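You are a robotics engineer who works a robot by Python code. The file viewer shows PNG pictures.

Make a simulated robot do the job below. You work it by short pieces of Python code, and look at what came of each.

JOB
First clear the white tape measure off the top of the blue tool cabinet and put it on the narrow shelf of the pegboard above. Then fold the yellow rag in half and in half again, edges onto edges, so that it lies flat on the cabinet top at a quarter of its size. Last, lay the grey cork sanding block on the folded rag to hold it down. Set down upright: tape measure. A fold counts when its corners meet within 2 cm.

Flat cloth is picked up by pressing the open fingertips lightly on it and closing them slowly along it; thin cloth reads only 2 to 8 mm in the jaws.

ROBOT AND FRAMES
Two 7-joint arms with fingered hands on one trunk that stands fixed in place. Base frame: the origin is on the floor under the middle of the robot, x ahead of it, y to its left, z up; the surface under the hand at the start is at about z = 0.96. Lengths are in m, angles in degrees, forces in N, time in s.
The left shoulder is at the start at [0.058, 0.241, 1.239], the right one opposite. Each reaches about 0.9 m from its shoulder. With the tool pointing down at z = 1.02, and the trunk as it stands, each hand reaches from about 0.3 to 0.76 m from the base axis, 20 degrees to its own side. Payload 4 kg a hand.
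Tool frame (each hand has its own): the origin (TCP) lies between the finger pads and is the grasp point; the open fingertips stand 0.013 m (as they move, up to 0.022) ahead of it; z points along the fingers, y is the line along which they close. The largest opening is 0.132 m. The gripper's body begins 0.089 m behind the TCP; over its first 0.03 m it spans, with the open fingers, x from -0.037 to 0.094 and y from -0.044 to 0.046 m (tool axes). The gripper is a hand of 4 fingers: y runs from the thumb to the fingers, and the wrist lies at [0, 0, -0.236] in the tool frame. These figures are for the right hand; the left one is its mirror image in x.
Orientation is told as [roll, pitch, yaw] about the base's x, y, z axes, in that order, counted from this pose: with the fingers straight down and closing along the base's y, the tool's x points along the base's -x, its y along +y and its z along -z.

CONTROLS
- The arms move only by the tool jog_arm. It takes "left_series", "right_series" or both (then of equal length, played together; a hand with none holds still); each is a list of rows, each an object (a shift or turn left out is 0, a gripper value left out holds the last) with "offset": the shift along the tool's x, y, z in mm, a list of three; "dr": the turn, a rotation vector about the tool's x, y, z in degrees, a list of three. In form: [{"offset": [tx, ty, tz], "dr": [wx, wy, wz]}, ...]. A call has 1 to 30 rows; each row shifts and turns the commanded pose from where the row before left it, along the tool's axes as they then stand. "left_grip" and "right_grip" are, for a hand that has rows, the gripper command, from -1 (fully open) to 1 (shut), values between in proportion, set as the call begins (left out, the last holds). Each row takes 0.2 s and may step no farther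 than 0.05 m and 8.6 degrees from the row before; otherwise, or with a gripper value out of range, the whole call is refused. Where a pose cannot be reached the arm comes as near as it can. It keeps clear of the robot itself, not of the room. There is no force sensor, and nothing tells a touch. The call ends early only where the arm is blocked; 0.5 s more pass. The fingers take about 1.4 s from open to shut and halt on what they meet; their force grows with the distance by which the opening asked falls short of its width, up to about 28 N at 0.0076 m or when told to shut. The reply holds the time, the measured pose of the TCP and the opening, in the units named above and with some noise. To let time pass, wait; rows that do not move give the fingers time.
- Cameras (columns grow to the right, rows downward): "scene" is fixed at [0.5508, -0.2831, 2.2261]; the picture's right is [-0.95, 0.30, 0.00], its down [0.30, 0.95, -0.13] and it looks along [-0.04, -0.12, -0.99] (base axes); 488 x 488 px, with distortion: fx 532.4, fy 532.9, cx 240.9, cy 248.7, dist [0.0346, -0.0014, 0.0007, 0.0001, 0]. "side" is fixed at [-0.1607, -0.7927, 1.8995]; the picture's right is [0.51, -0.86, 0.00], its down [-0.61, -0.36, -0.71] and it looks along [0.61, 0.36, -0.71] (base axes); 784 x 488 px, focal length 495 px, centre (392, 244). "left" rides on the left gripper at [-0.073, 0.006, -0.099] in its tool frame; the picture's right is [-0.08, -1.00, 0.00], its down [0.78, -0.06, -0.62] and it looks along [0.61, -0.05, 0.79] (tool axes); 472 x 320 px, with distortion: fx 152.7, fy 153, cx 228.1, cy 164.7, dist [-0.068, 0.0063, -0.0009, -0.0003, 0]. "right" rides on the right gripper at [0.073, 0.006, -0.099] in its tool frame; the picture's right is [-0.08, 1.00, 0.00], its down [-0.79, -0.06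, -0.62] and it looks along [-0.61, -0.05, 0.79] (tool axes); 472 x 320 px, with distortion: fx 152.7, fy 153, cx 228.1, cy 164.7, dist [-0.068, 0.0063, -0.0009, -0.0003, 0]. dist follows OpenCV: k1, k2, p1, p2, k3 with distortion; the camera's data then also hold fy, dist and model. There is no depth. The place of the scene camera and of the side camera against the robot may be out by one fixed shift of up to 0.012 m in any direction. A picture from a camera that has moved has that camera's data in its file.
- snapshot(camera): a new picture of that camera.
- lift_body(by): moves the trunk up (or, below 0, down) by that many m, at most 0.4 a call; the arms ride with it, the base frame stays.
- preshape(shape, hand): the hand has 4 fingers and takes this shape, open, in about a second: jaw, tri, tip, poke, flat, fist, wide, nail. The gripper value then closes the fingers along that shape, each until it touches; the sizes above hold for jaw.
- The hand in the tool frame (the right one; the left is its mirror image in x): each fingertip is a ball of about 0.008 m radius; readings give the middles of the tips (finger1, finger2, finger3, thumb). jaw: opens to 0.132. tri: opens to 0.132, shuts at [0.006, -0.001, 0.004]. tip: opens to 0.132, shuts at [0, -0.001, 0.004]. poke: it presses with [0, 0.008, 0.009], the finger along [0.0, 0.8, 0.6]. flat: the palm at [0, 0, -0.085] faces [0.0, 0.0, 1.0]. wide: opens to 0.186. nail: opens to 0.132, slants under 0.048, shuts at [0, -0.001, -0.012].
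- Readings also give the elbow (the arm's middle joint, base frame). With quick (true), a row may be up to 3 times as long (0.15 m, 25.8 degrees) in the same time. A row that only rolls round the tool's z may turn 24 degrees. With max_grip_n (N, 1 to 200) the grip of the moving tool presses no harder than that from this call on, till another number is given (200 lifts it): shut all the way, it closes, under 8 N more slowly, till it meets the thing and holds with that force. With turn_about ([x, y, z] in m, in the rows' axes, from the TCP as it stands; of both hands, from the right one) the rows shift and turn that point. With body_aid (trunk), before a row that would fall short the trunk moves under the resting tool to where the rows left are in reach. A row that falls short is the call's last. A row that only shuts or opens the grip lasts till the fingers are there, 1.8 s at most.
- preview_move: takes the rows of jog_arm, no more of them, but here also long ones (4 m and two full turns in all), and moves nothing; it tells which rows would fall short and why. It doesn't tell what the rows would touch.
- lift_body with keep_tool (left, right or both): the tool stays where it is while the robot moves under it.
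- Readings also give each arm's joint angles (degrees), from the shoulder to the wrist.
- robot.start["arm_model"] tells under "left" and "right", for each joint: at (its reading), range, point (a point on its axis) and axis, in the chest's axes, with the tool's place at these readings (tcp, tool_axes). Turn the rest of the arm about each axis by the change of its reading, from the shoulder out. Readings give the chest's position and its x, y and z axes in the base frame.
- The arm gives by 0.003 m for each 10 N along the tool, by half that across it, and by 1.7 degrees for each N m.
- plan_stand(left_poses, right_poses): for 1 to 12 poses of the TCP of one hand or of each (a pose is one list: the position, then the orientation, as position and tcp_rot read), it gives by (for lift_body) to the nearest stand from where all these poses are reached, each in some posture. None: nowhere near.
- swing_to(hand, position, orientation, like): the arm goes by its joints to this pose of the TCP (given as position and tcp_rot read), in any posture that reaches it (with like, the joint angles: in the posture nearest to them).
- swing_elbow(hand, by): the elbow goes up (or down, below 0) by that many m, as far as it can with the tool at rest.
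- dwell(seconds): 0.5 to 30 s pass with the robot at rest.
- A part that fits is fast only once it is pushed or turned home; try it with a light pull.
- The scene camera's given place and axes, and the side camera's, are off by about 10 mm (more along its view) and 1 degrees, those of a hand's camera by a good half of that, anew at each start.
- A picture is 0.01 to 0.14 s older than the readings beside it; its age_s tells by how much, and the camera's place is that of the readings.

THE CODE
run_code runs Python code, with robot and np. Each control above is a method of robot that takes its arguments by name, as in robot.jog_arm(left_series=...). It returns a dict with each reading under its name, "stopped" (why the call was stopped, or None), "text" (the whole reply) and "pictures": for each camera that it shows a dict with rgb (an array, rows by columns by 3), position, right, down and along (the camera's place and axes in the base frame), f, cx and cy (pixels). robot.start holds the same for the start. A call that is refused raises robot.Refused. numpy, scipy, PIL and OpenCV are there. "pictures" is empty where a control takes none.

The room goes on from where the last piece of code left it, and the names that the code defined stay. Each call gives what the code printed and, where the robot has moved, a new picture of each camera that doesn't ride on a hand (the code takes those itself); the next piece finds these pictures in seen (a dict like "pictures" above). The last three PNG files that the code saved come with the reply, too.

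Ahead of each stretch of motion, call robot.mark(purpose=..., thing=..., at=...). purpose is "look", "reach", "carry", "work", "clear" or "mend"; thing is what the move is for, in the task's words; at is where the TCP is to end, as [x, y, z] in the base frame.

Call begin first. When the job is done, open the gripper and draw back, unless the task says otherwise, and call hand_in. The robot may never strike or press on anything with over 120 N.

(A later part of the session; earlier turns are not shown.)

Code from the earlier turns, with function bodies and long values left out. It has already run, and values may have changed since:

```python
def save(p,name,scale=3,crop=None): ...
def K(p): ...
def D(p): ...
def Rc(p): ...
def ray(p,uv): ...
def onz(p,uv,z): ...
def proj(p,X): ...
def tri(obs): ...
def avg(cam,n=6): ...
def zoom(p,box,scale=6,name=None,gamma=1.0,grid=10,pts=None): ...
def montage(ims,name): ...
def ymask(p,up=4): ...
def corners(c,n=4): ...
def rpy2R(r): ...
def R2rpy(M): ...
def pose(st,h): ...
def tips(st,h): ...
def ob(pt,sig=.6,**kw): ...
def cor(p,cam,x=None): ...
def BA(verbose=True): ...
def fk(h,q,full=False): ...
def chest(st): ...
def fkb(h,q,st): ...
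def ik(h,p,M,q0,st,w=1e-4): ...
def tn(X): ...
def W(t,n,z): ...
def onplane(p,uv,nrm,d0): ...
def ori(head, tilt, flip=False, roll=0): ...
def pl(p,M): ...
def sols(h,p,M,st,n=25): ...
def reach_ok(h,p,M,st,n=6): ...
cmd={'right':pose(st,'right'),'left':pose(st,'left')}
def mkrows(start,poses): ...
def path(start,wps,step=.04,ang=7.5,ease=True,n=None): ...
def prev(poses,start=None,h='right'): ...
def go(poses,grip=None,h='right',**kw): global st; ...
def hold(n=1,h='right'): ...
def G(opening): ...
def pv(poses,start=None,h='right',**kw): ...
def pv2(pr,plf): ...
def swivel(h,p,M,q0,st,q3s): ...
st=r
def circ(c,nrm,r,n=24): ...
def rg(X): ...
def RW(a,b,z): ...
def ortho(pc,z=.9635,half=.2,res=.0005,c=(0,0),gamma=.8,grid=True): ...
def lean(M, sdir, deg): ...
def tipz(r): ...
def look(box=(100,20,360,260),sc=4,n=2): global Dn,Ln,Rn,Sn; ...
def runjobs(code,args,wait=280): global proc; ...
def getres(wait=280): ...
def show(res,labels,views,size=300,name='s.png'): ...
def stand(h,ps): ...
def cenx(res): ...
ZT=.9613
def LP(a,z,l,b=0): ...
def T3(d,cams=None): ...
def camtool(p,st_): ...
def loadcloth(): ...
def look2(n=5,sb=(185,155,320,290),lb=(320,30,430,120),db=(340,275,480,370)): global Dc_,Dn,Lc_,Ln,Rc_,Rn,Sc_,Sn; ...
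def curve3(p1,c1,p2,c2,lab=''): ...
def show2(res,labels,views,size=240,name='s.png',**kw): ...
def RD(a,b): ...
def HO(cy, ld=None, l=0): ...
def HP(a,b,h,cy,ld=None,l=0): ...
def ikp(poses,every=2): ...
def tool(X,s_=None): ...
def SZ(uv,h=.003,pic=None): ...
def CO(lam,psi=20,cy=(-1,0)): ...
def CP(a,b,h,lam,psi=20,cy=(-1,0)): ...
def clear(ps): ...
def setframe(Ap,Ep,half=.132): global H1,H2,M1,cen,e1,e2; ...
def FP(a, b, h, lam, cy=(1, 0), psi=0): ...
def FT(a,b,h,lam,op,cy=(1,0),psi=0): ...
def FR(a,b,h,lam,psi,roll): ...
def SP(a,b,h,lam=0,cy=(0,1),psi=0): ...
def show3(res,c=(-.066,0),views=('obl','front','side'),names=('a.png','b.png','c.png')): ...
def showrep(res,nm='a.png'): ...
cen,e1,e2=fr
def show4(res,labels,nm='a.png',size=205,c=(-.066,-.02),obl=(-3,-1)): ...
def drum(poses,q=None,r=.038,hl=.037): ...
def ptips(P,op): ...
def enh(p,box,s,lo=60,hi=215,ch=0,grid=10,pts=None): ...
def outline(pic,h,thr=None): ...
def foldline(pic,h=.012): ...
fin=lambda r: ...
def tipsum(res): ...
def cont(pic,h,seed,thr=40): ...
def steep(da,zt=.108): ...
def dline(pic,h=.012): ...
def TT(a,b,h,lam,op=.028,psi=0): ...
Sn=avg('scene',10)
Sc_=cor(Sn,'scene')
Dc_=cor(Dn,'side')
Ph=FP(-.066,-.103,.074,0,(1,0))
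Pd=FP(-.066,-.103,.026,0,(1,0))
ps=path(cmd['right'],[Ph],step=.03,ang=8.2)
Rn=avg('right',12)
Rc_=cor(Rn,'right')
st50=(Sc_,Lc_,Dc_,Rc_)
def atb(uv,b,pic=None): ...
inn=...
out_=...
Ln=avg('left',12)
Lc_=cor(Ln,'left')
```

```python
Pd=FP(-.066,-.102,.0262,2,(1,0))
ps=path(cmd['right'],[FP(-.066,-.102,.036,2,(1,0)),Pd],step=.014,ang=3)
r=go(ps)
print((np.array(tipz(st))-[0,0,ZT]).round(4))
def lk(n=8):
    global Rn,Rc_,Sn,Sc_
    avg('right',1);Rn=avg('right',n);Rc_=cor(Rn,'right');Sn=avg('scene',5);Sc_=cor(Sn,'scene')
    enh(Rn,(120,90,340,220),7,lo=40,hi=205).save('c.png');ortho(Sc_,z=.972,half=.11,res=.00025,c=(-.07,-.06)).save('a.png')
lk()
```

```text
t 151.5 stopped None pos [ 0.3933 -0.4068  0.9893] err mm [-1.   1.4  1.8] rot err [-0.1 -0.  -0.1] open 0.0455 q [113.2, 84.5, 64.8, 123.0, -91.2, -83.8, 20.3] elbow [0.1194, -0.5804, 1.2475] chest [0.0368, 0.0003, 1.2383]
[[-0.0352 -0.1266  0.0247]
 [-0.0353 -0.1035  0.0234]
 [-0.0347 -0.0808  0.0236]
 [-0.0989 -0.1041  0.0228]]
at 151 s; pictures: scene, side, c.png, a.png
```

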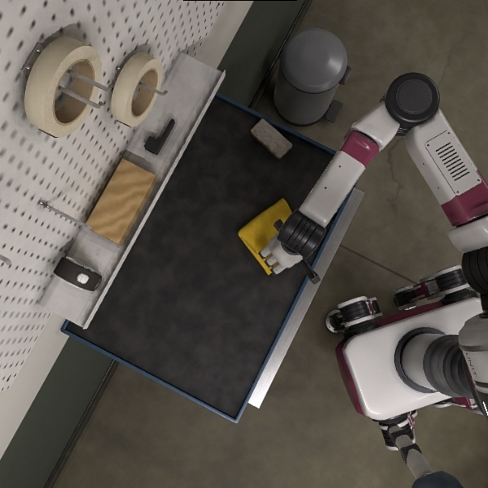

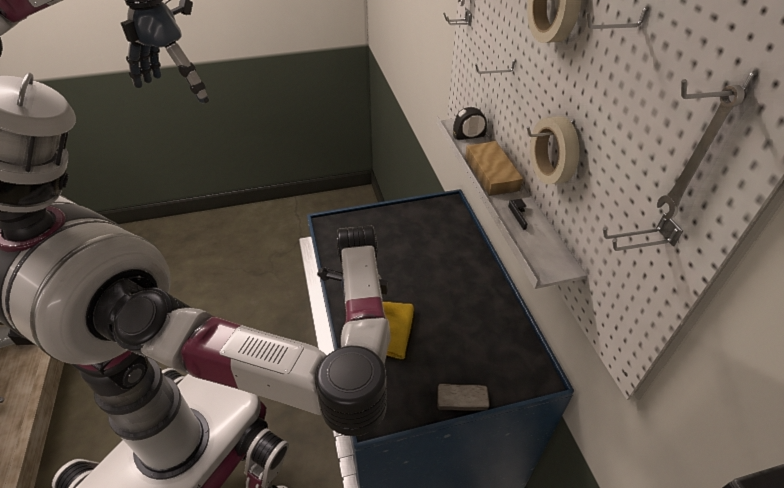

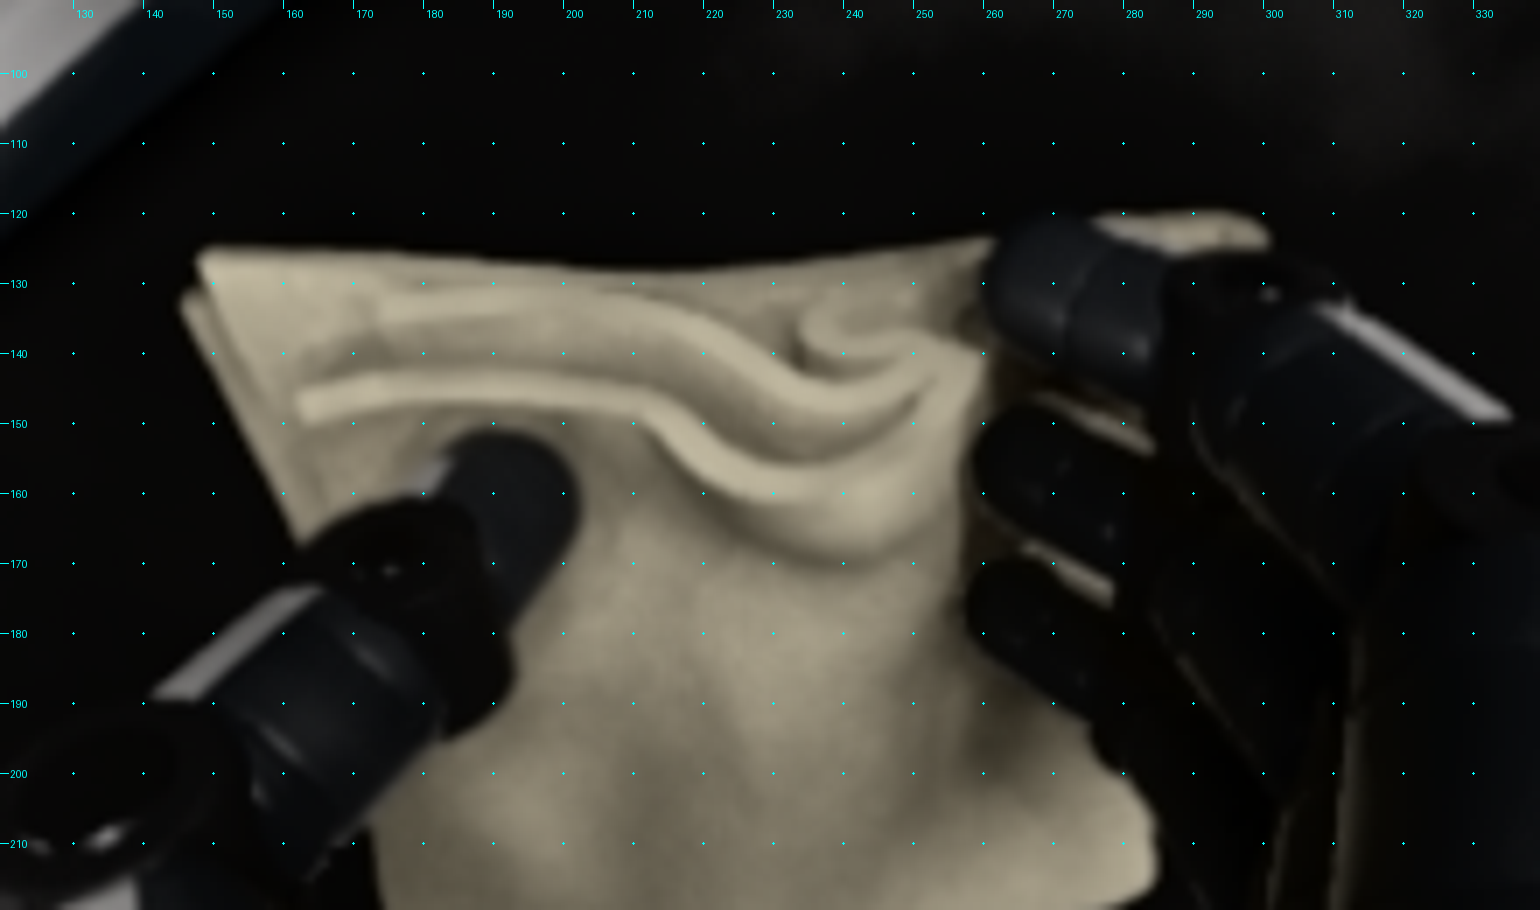

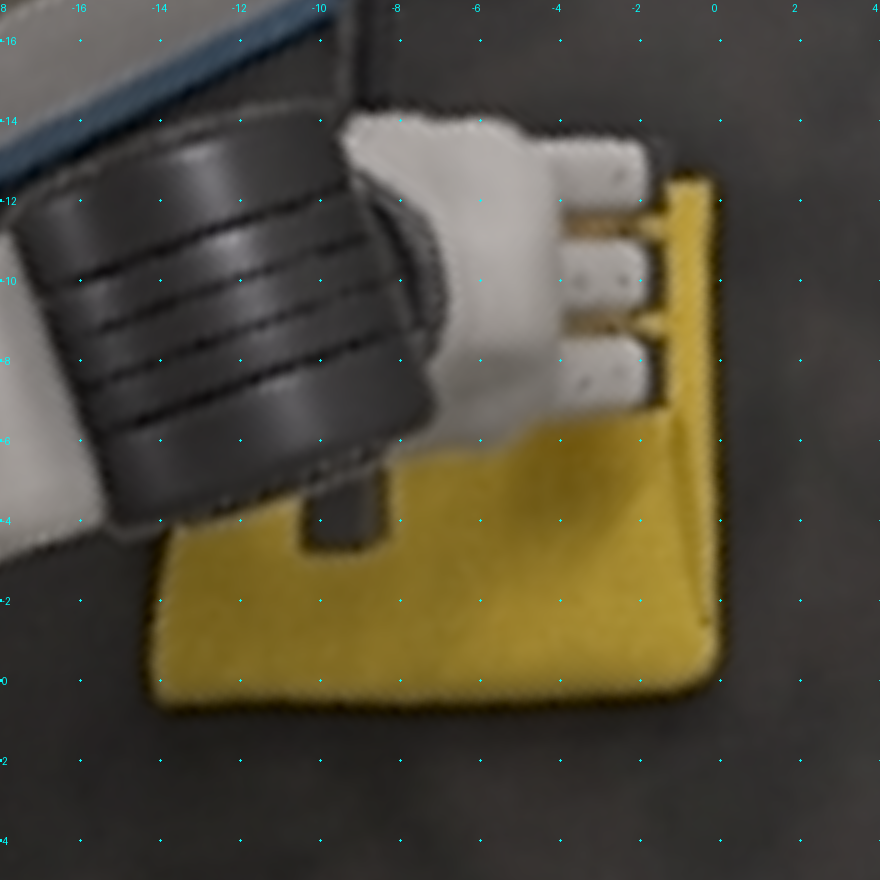

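```python
P1=FP(-.068,-.102,.026,2,(1,0))
r=go([P1,P1],grip=G(.060),max_grip_n=7)
print((np.array(tipz(st))-[0,0,ZT]).round(4))
R_p=Rc_
lk()
```

```text
t 152.3 stopped None pos [ 0.3927 -0.4082  0.9882] err mm [0.3 0.7 0.9] rot err [-0.1 -0.  -0.1] open 0.0645 q [113.2, 84.9, 64.8, 123.1, -91.3, -83.9, 20.1] elbow [0.1183, -0.581, 1.2491] chest [0.0368, 0.0003, 1.2383]
[[-0.03   -0.1256  0.0235]
 [-0.0261 -0.1019  0.0232]
 [-0.0266 -0.0797  0.0238]
 [-0.1094 -0.1033  0.0221]]
at 152 s; pictures: scene, side, c.png, a.png
```

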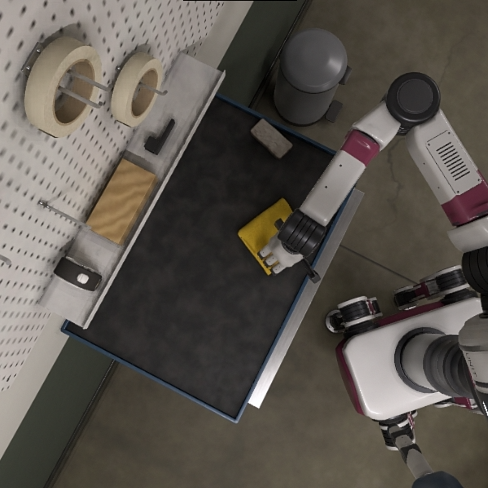

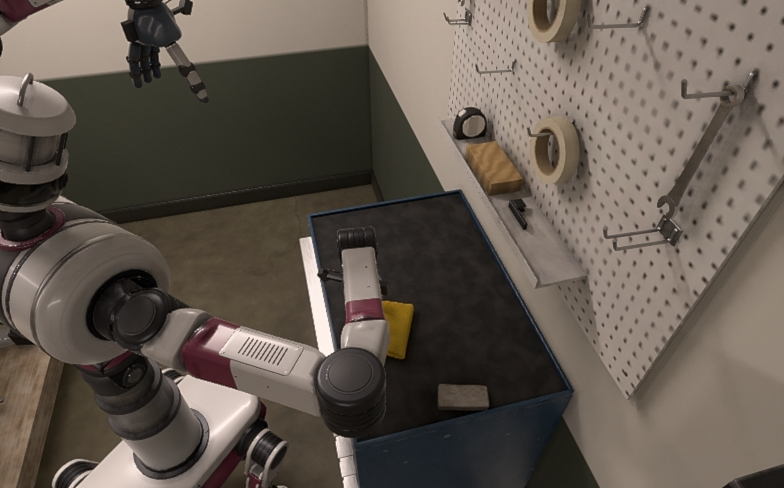

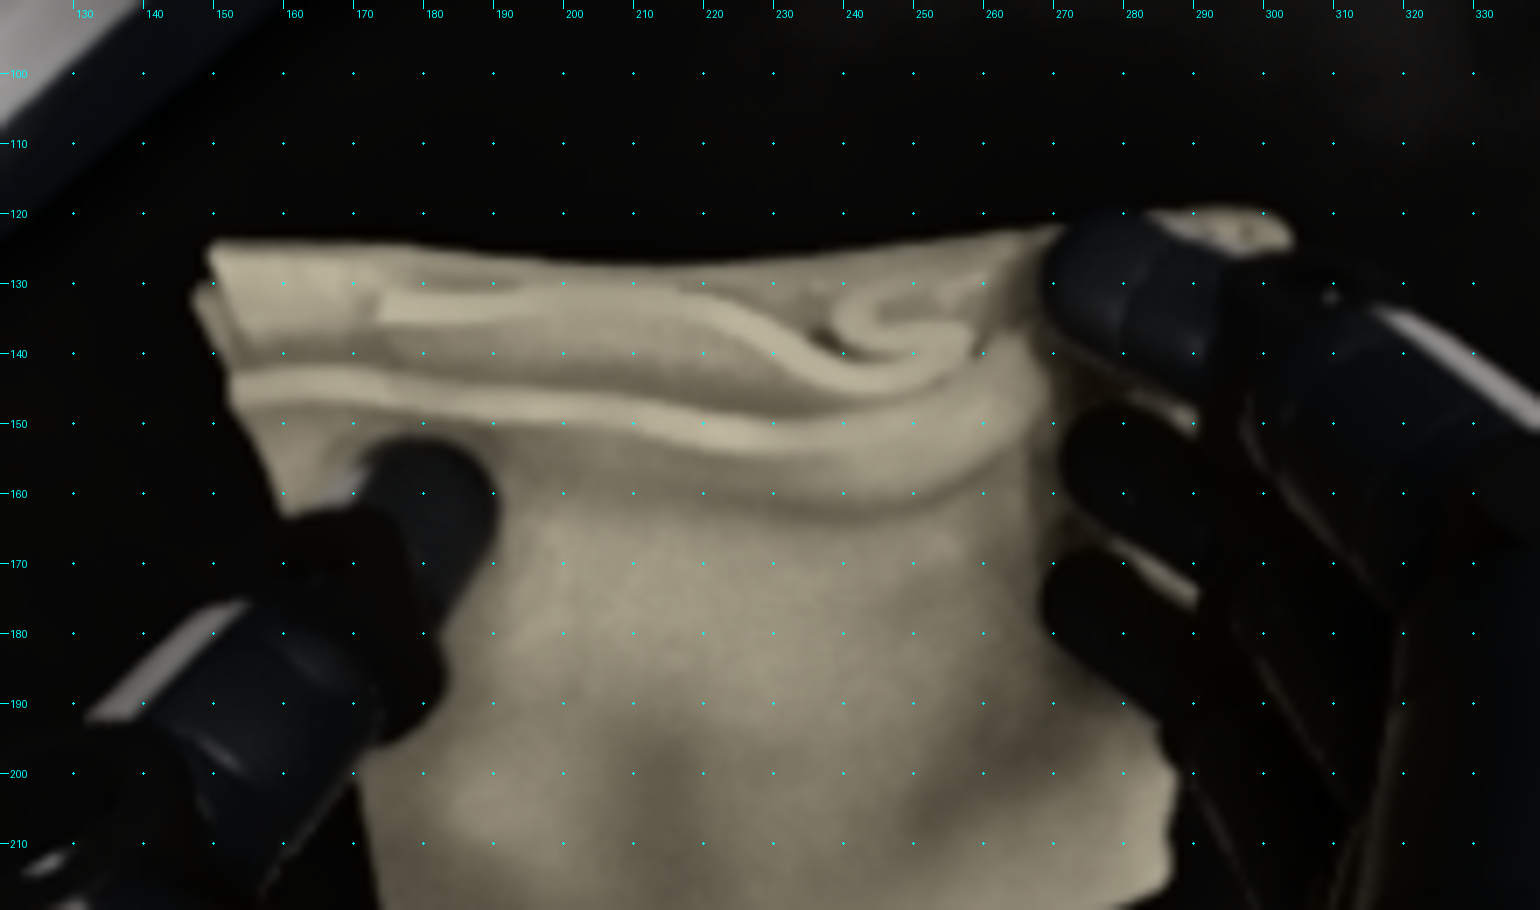

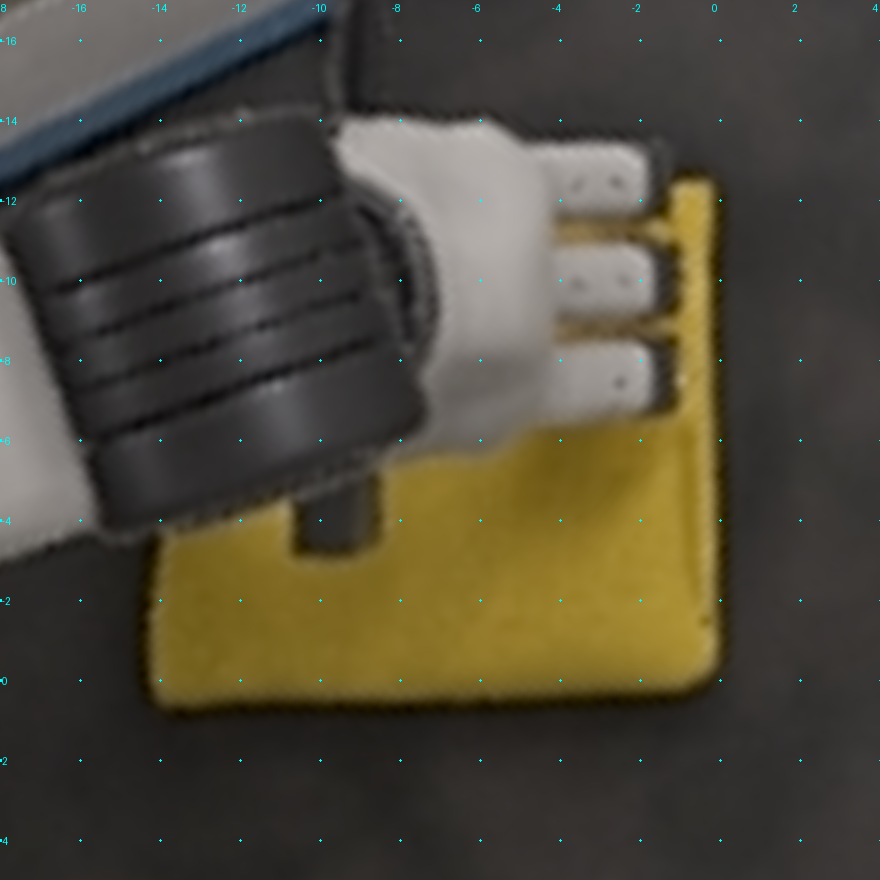

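```python
st51=(Sc_,Lc_,Dc_,Rc_)
T_=tips(st,'right');print(proj(Rc_,np.array(T_)))
for n,uv,h in [('A',(147,131.5),.003),('B',(149.5,125),.008),('Bedge',(180,125),.008),('C top',(174,135.5),.012),('C bot',(174,131.5),.008),('Cedge top',(190,135),.012),('Cedge bot',(190,131),.008),('Cedge top2',(210,134),.012),('E top',(153,147),.016),('E bot',(153,143),.012),('Eedge top',(175,147.5),.016),('Eedge bot',(175,143.5),.012),('Eedge top',(190,149.5),.017),('Eedge bot',(190,145.5),.013),('Zlow',(238.5,135),.014),('Zup',(258,138),.02),('F1',(304,124),.008)]: print(n,SZ(uv,h,Rc_))
Ln=avg('left',12);Lc_=cor(Ln,'left');enh(Ln,(322,64,362,114),18,lo=80,hi=220).save('b.png')
zoom(Rn,(135,110,215,180),14,'c.png',gamma=.9)
```

```text
[[280.299224   130.49739393]
 [281.15698472 156.03829285]
 [277.47382159 176.0911844 ]
 [182.39215387 162.21532143]]
A [-0.1391 -0.1256  0.003 ]
B [-0.132 -0.133  0.008]
Bedge [-0.1073 -0.1304  0.008 ]
C top [-0.1132 -0.1236  0.012 ]
C bot [-0.1137 -0.1253  0.008 ]
Cedge top [-0.1001 -0.1227  0.012 ]
Cedge bot [-0.1004 -0.1244  0.008 ]
Cedge top2 [-0.0837 -0.1219  0.012 ]
E top [-0.1321 -0.117   0.016 ]
E bot [-0.133  -0.1186  0.012 ]
Eedge top [-0.114  -0.1146  0.016 ]
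Eedge bot [-0.1145 -0.1162  0.012 ]
Eedge top [-0.1017 -0.112   0.017 ]
Eedge bot [-0.102  -0.1135  0.013 ]
Zlow [-0.0606 -0.1198  0.014 ]
Zup [-0.0458 -0.1189  0.02  ]
F1 [-0.0042 -0.1222  0.008 ]
at 152 s; pictures: b.png, c.png
```

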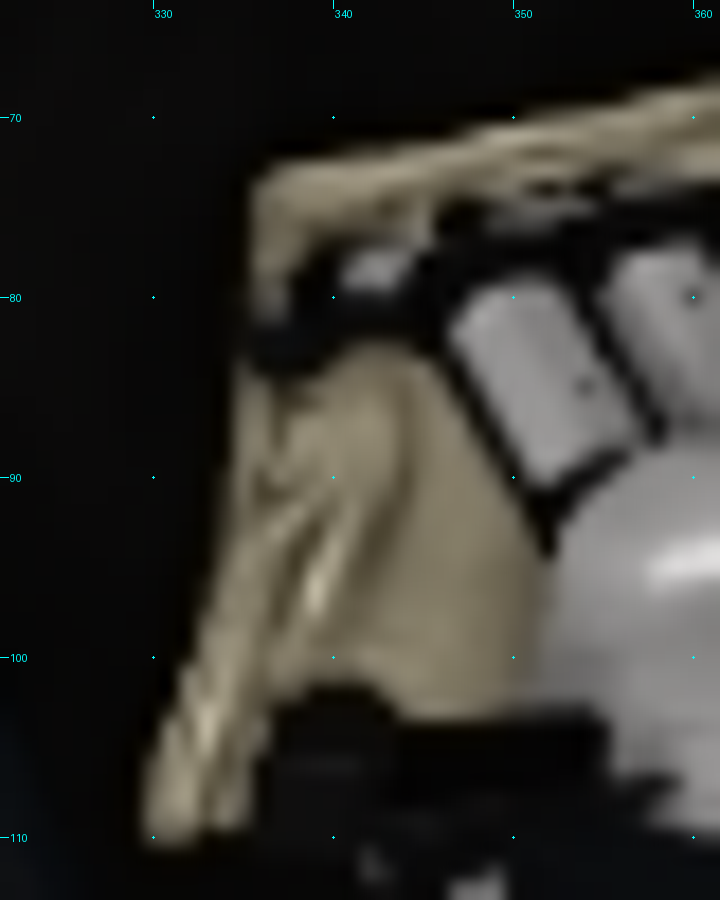

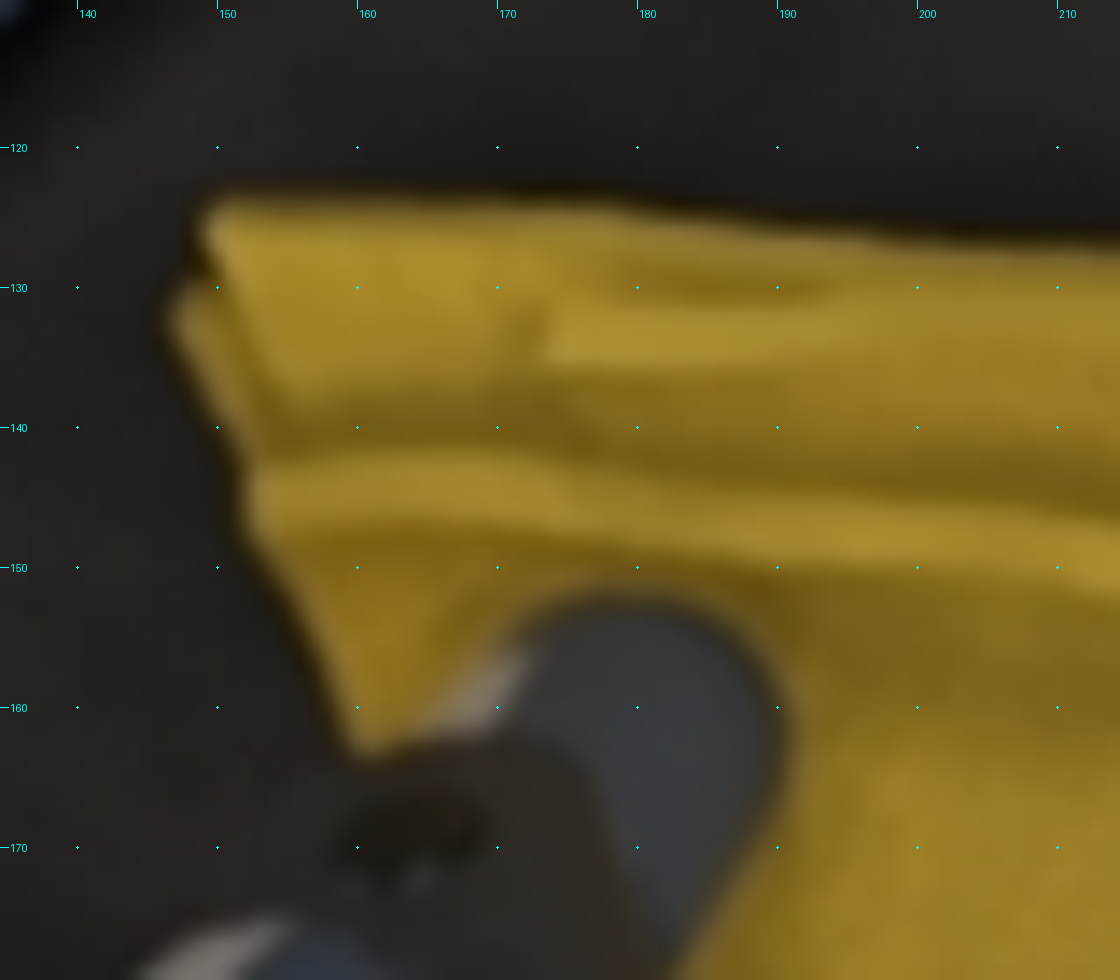

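```python
Pd=FP(-.0595,-.120,.0244,4.5,(1,0))
robot.mark(purpose='mend',thing='yellow rag: draw the pleat out of the inner layer',at=[float(x) for x in Pd[0]])
ps=path(cmd['right'],[FP(-.067,-.103,.038,2.5,(1,0)),FP(-.063,-.112,.043,3.5,(1,0)),FP(-.0595,-.120,.037,4.5,(1,0)),FP(-.0595,-.120,.029,4.5,(1,0)),Pd],step=.009,ang=3)
print(len(ps))
r=go(ps)
print((np.array(tipz(st))-[0,0,ZT]).round(4))
lk()
```

```text
8
t 154.5 stopped None pos [ 0.3947 -0.3871  0.9862] err mm [-0.3  2.   0.5] rot err [ 0.   0.2 -0.1] open 0.0596 q [113.3, 84.1, 64.1, 125.8, -92.4, -81.2, 23.6] elbow [0.1205, -0.5808, 1.2491] chest [0.0368, 0.0005, 1.2383]
[[-0.0207 -0.1447  0.0227]
 [-0.0207 -0.1221  0.0229]
 [-0.0207 -0.0986  0.023 ]
 [-0.0977 -0.1221  0.018 ]]
at 154 s; pictures: scene, side, c.png, a.png
```

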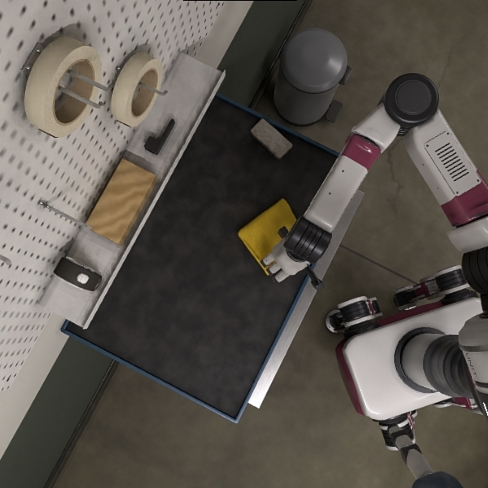

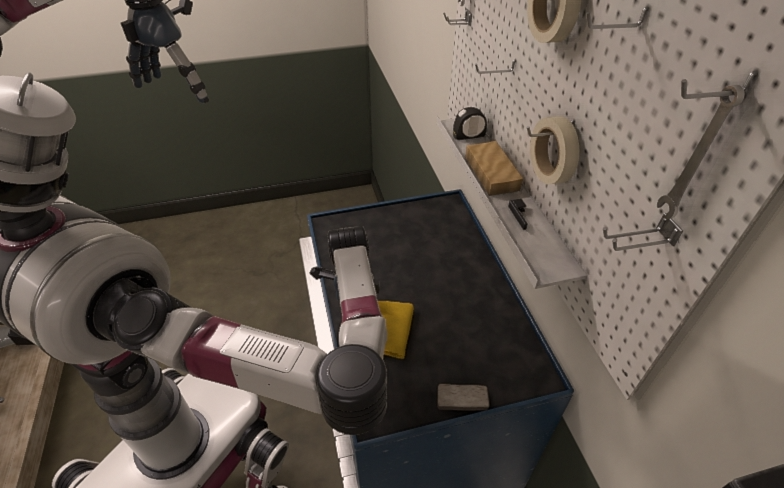

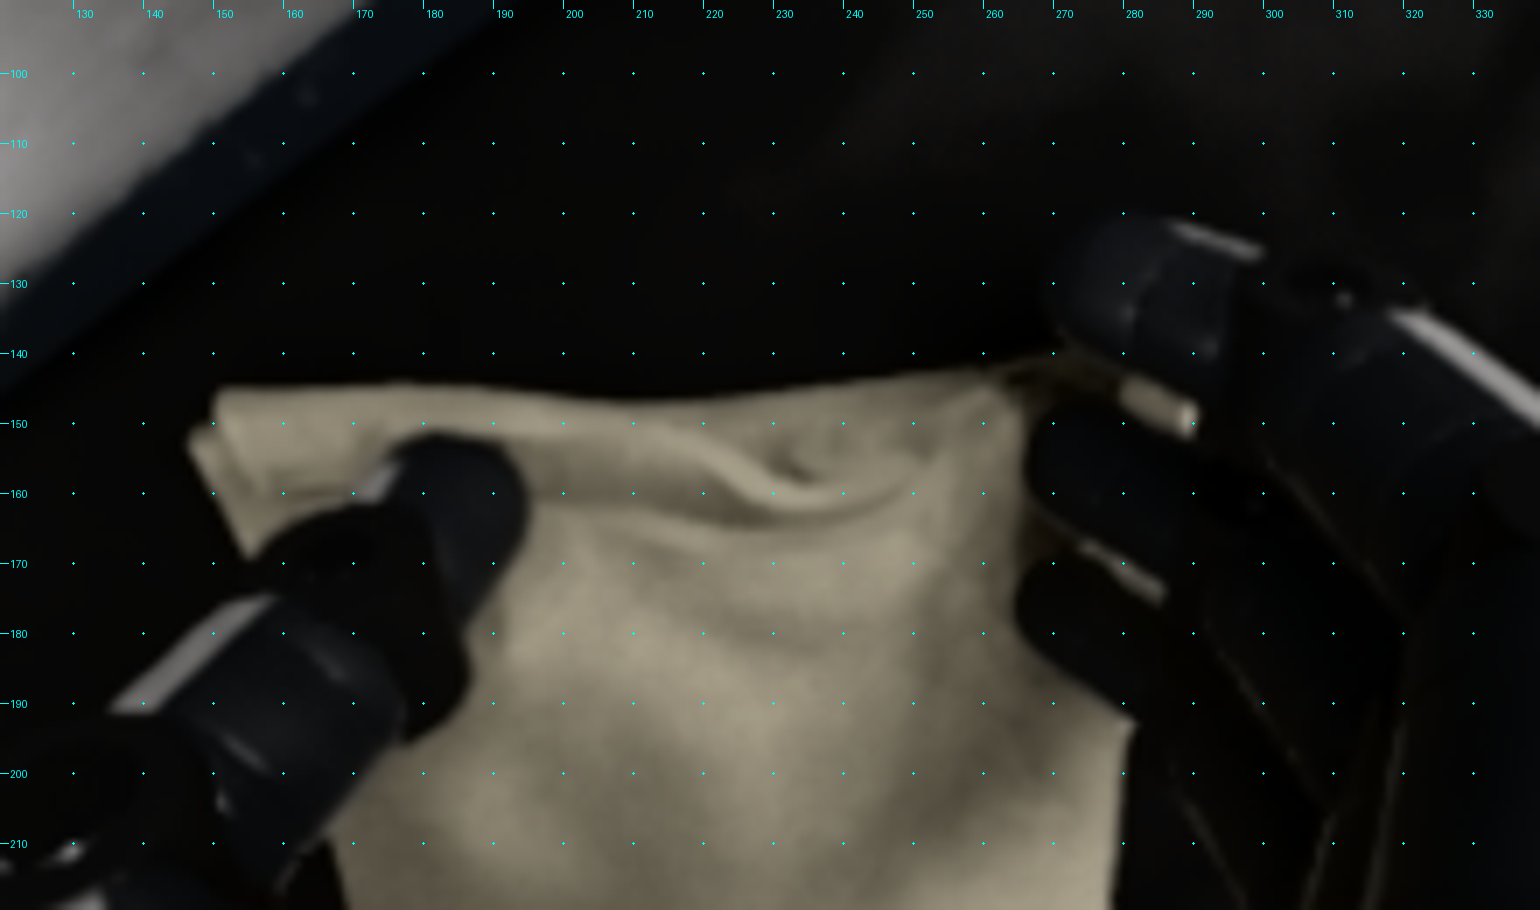

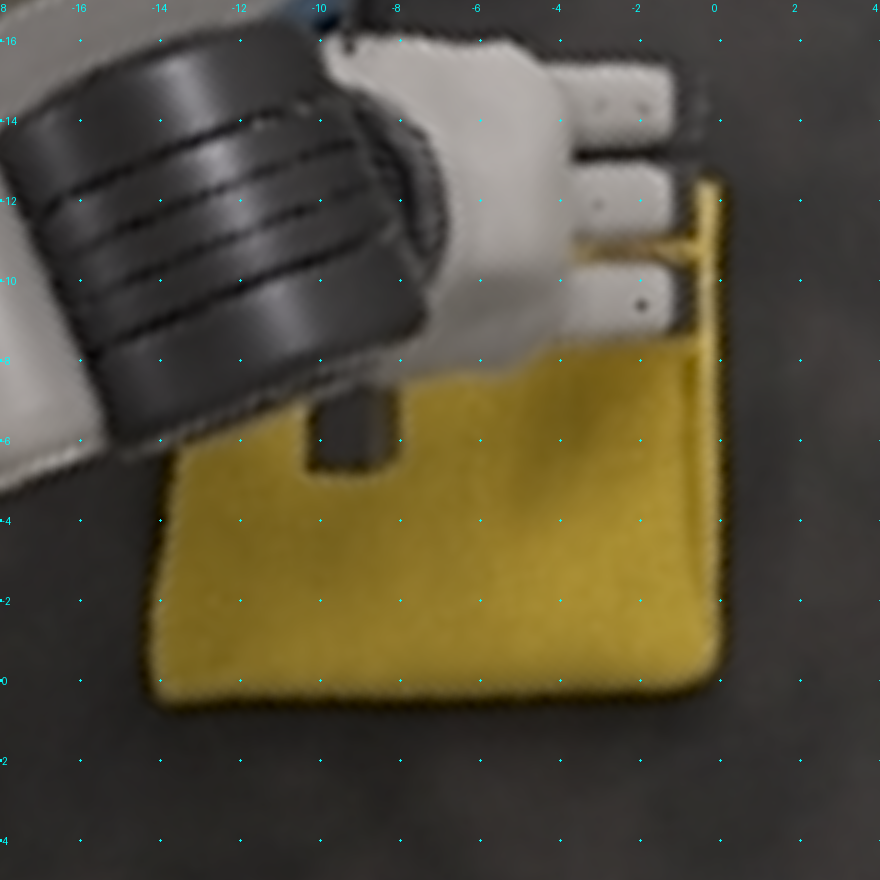

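```python
P1=FP(-.0645,-.1205,.0238,4.0,(1,0))
r=go([P1,P1],grip=G(.071),max_grip_n=7)
print((np.array(tipz(st))-[0,0,ZT]).round(4))
lk()
```

```text
t 155.4 stopped None pos [ 0.3894 -0.3895  0.9863] err mm [-0.7  0.7  1.2] rot err [-0.3 -0.1 -0.1] open 0.0755 q [113.4, 84.6, 64.0, 126.7, -93.0, -81.7, 24.1] elbow [0.1171, -0.578, 1.2482] chest [0.0369, 0.0003, 1.2382]
[[-0.0217 -0.1441  0.0234]
 [-0.0178 -0.1217  0.0238]
 [-0.019  -0.0979  0.0232]
 [-0.1114 -0.1209  0.0179]]
at 155 s; pictures: scene, side, c.png, a.png
```

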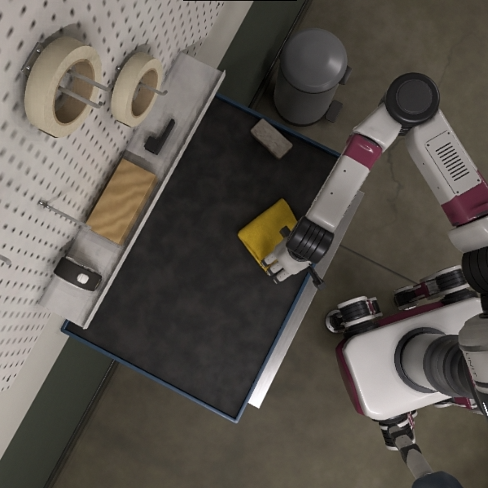

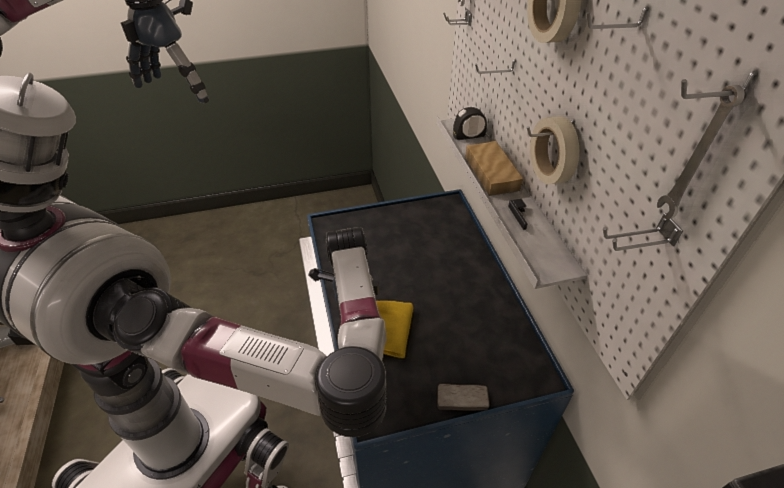

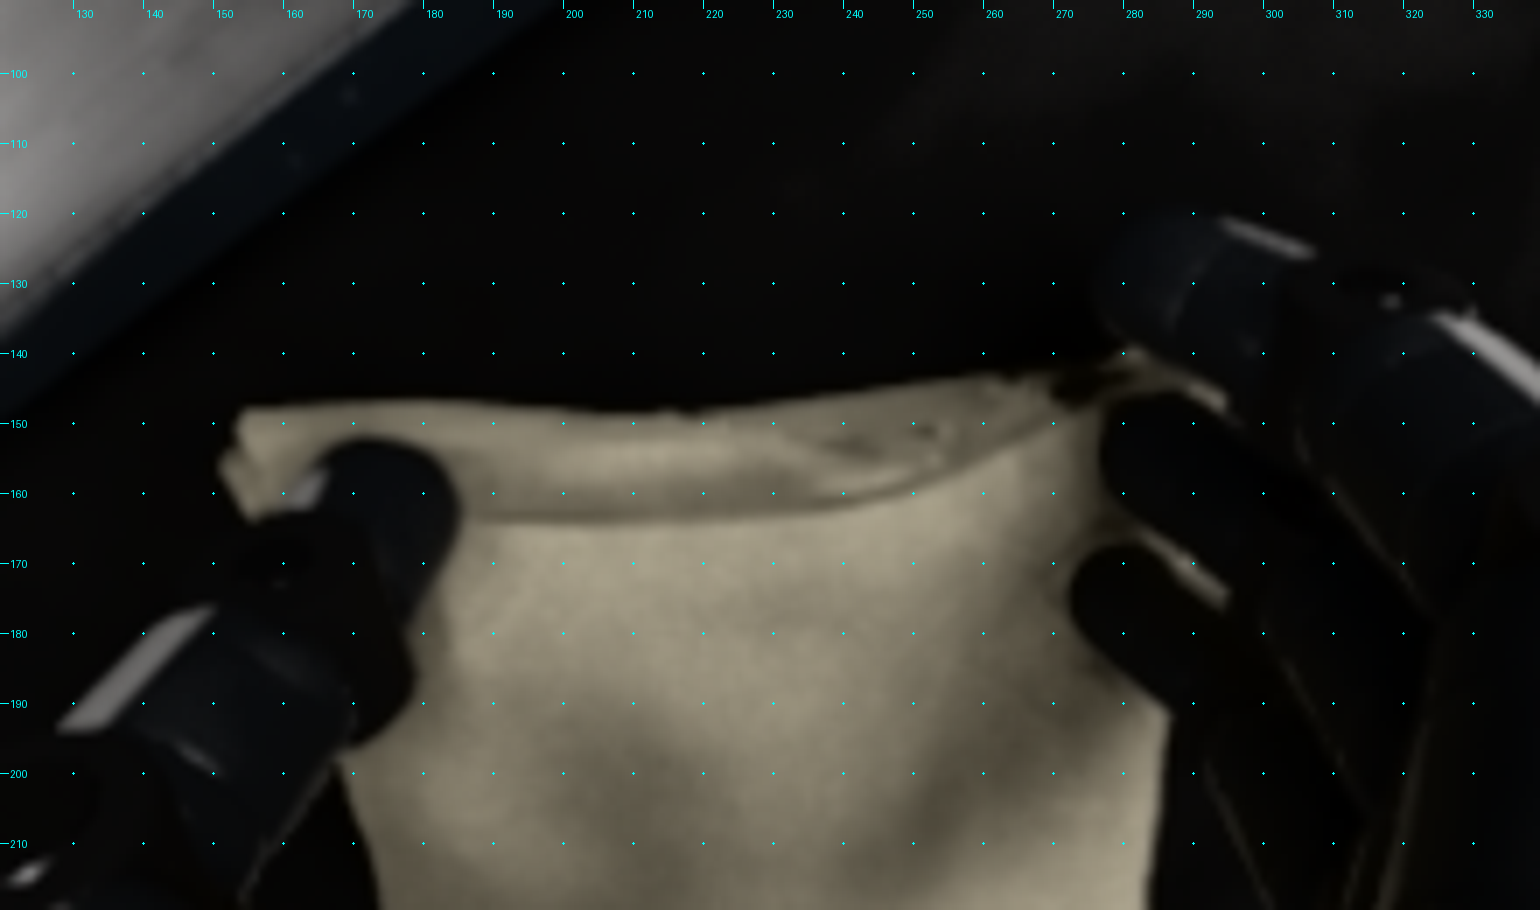

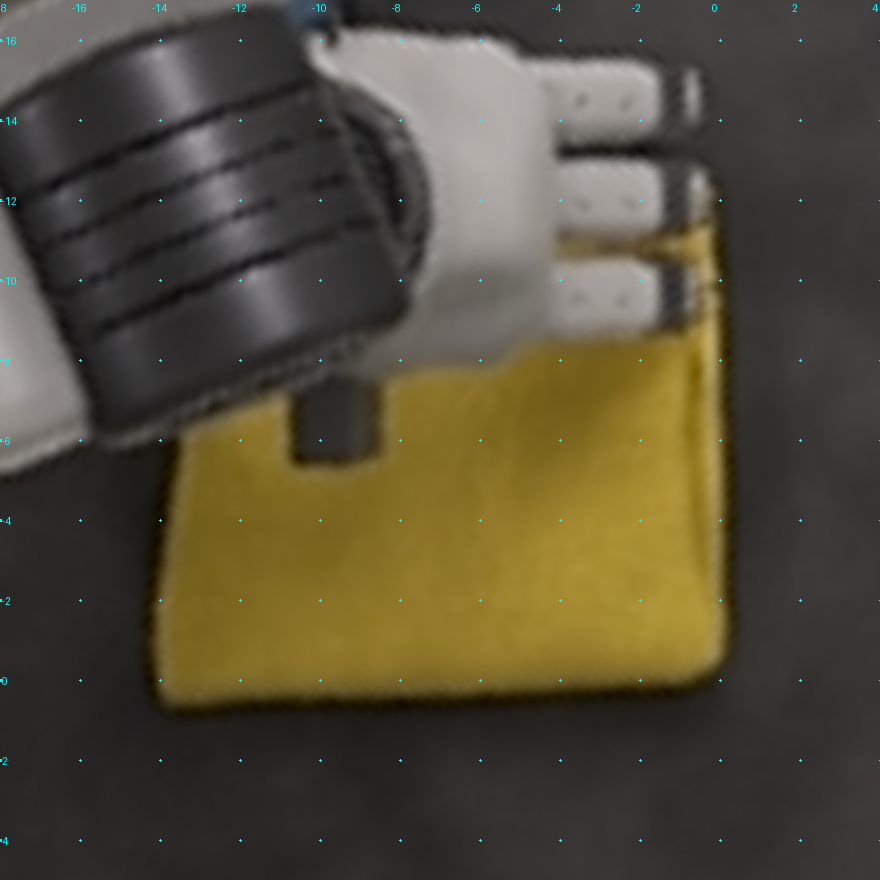

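```python
Rn=avg('right',20);Rc_=cor(Rn,'right');Ln=avg('left',16);Lc_=cor(Ln,'left')
zoom(Rn,(140,130,300,185),11,'c.png',gamma=.8)
enh(Rn,(140,130,300,185),11,lo=80,hi=175).save('a.png')
enh(Ln,(320,64,362,114),18,lo=80,hi=220).save('b.png')
for n,uv,h in [('A',(151,155.5),.003),('B',(153.5,149),.008),('Z',(254,152),.014)]: print(n,SZ(uv,h,Rc_))
```

```text
A [-0.1385 -0.1218  0.003 ]
B [-0.131  -0.1311  0.008 ]
Z [-0.0445 -0.1211  0.014 ]
at 155 s; pictures: c.png, a.png, b.png
```

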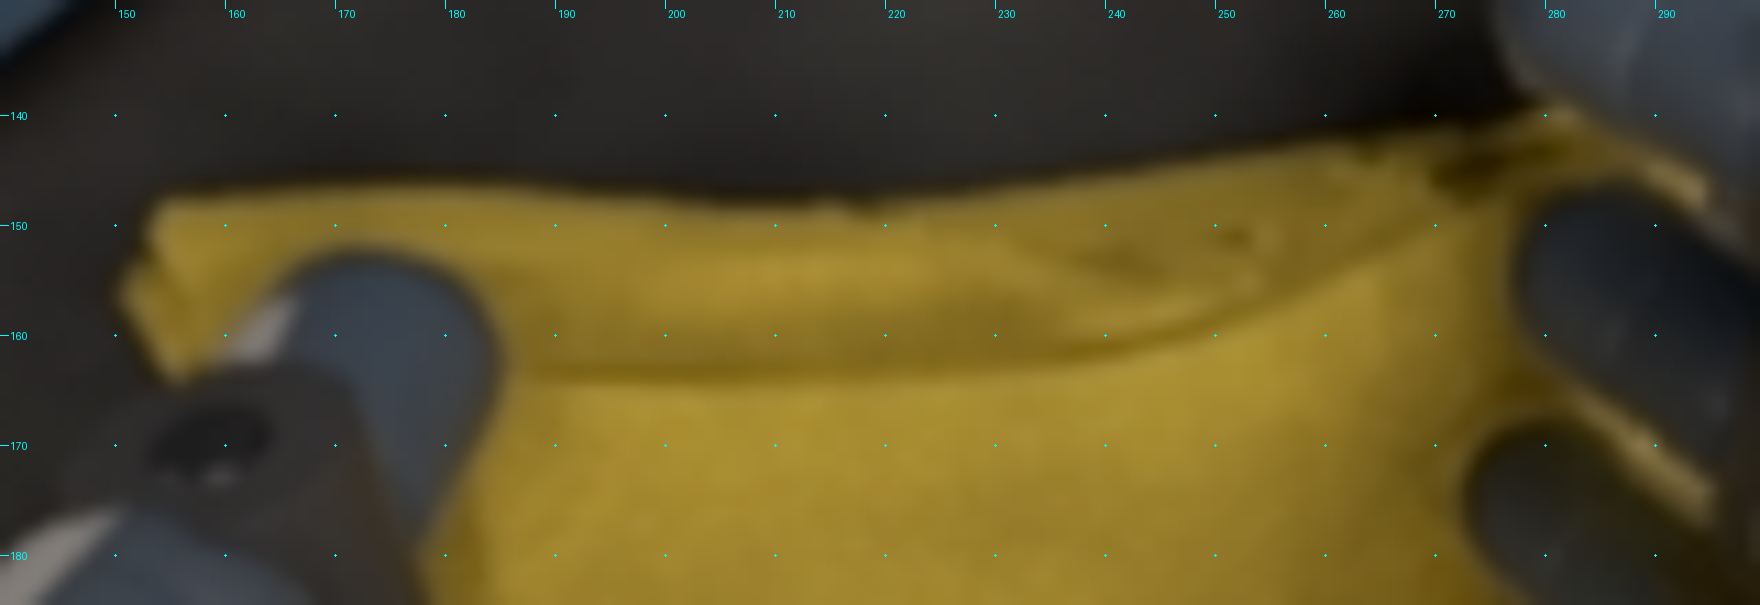

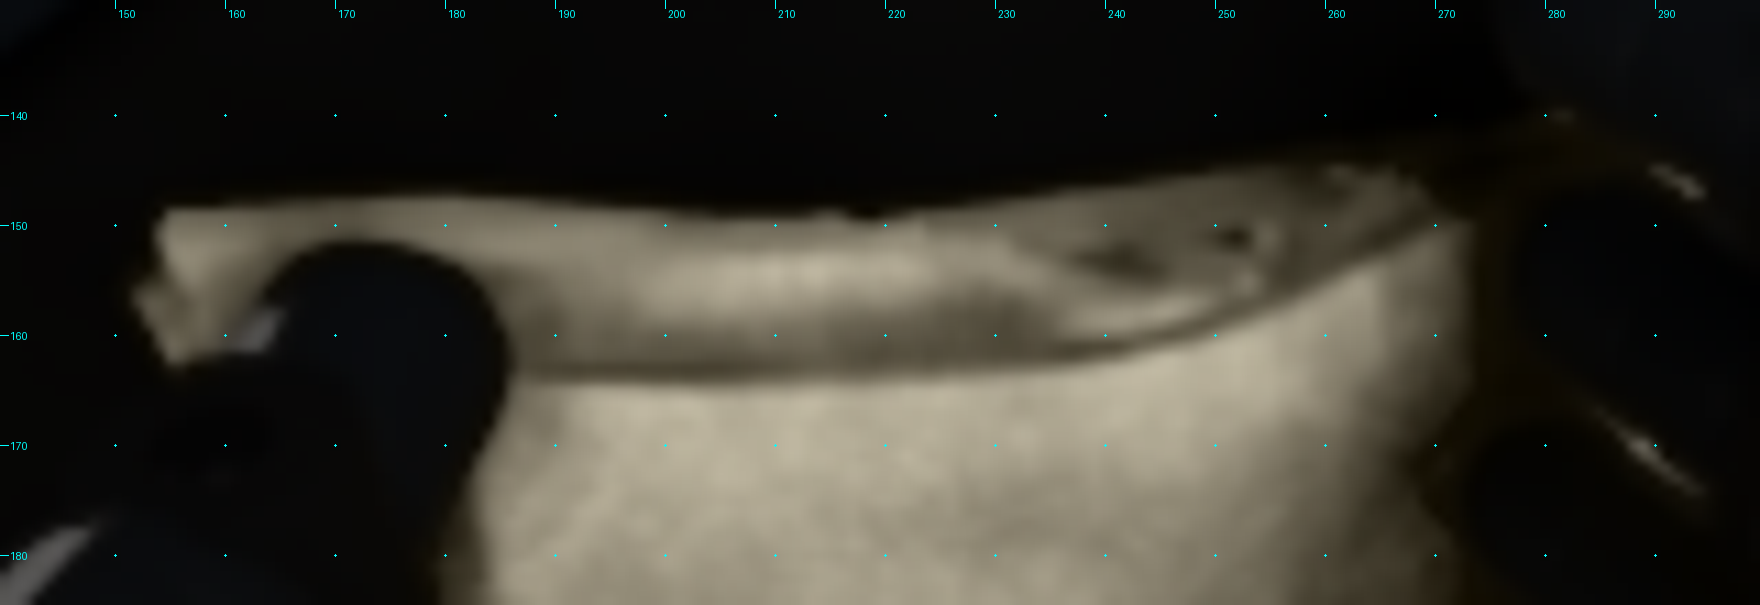

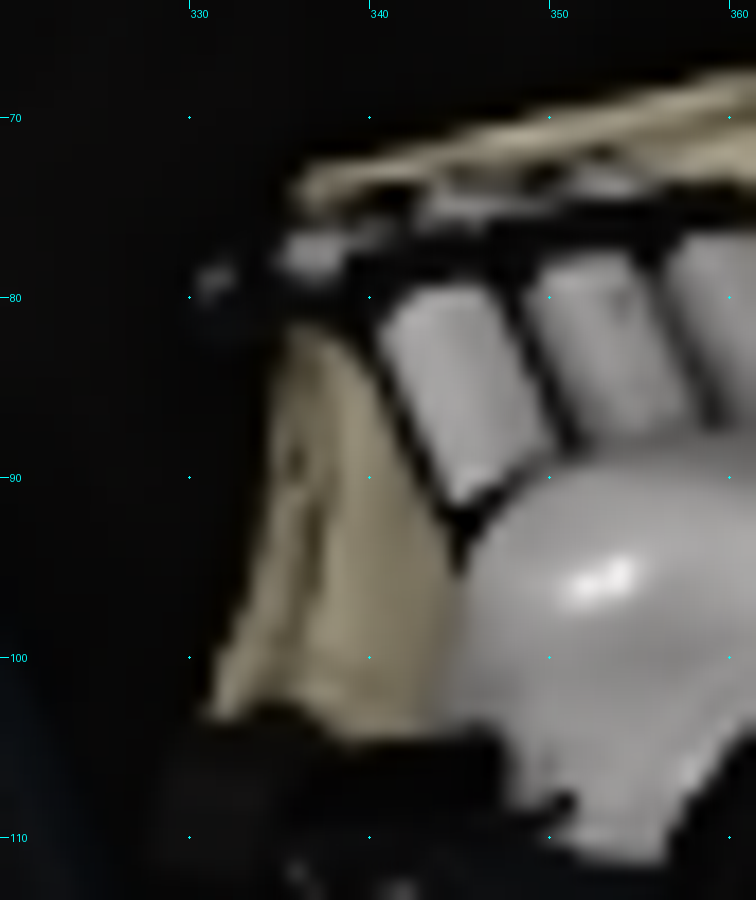

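```python
P1=FP(-.070,-.1215,.0236,3.6,(1,0))
r=go([P1,P1],grip=G(.083),max_grip_n=7)
print((np.array(tipz(st))-[0,0,ZT]).round(4))
lk(16)
zoom(Rn,(135,125,305,185),10,'c.png',gamma=.8)
Ln=avg('left',12);Lc_=cor(Ln,'left');enh(Ln,(320,64,362,114),18,lo=80,hi=220).save('b.png')
```

```text
t 156.3 stopped None pos [ 0.385  -0.389   0.9845] err mm [ 0.5  1.9 -0.4] rot err [ 0.  -0.1 -0.3] open 0.0811 q [113.5, 85.3, 63.9, 127.1, -92.7, -82.2, 23.8] elbow [0.1133, -0.5824, 1.2455] chest [0.0369, 0.0003, 1.2382]
[[-0.0203 -0.1457  0.0208]
 [-0.0194 -0.1222  0.0211]
 [-0.0183 -0.1001  0.0218]
 [-0.1209 -0.124   0.0162]]
at 156 s; pictures: scene, side, a.png, c.png, b.png
```

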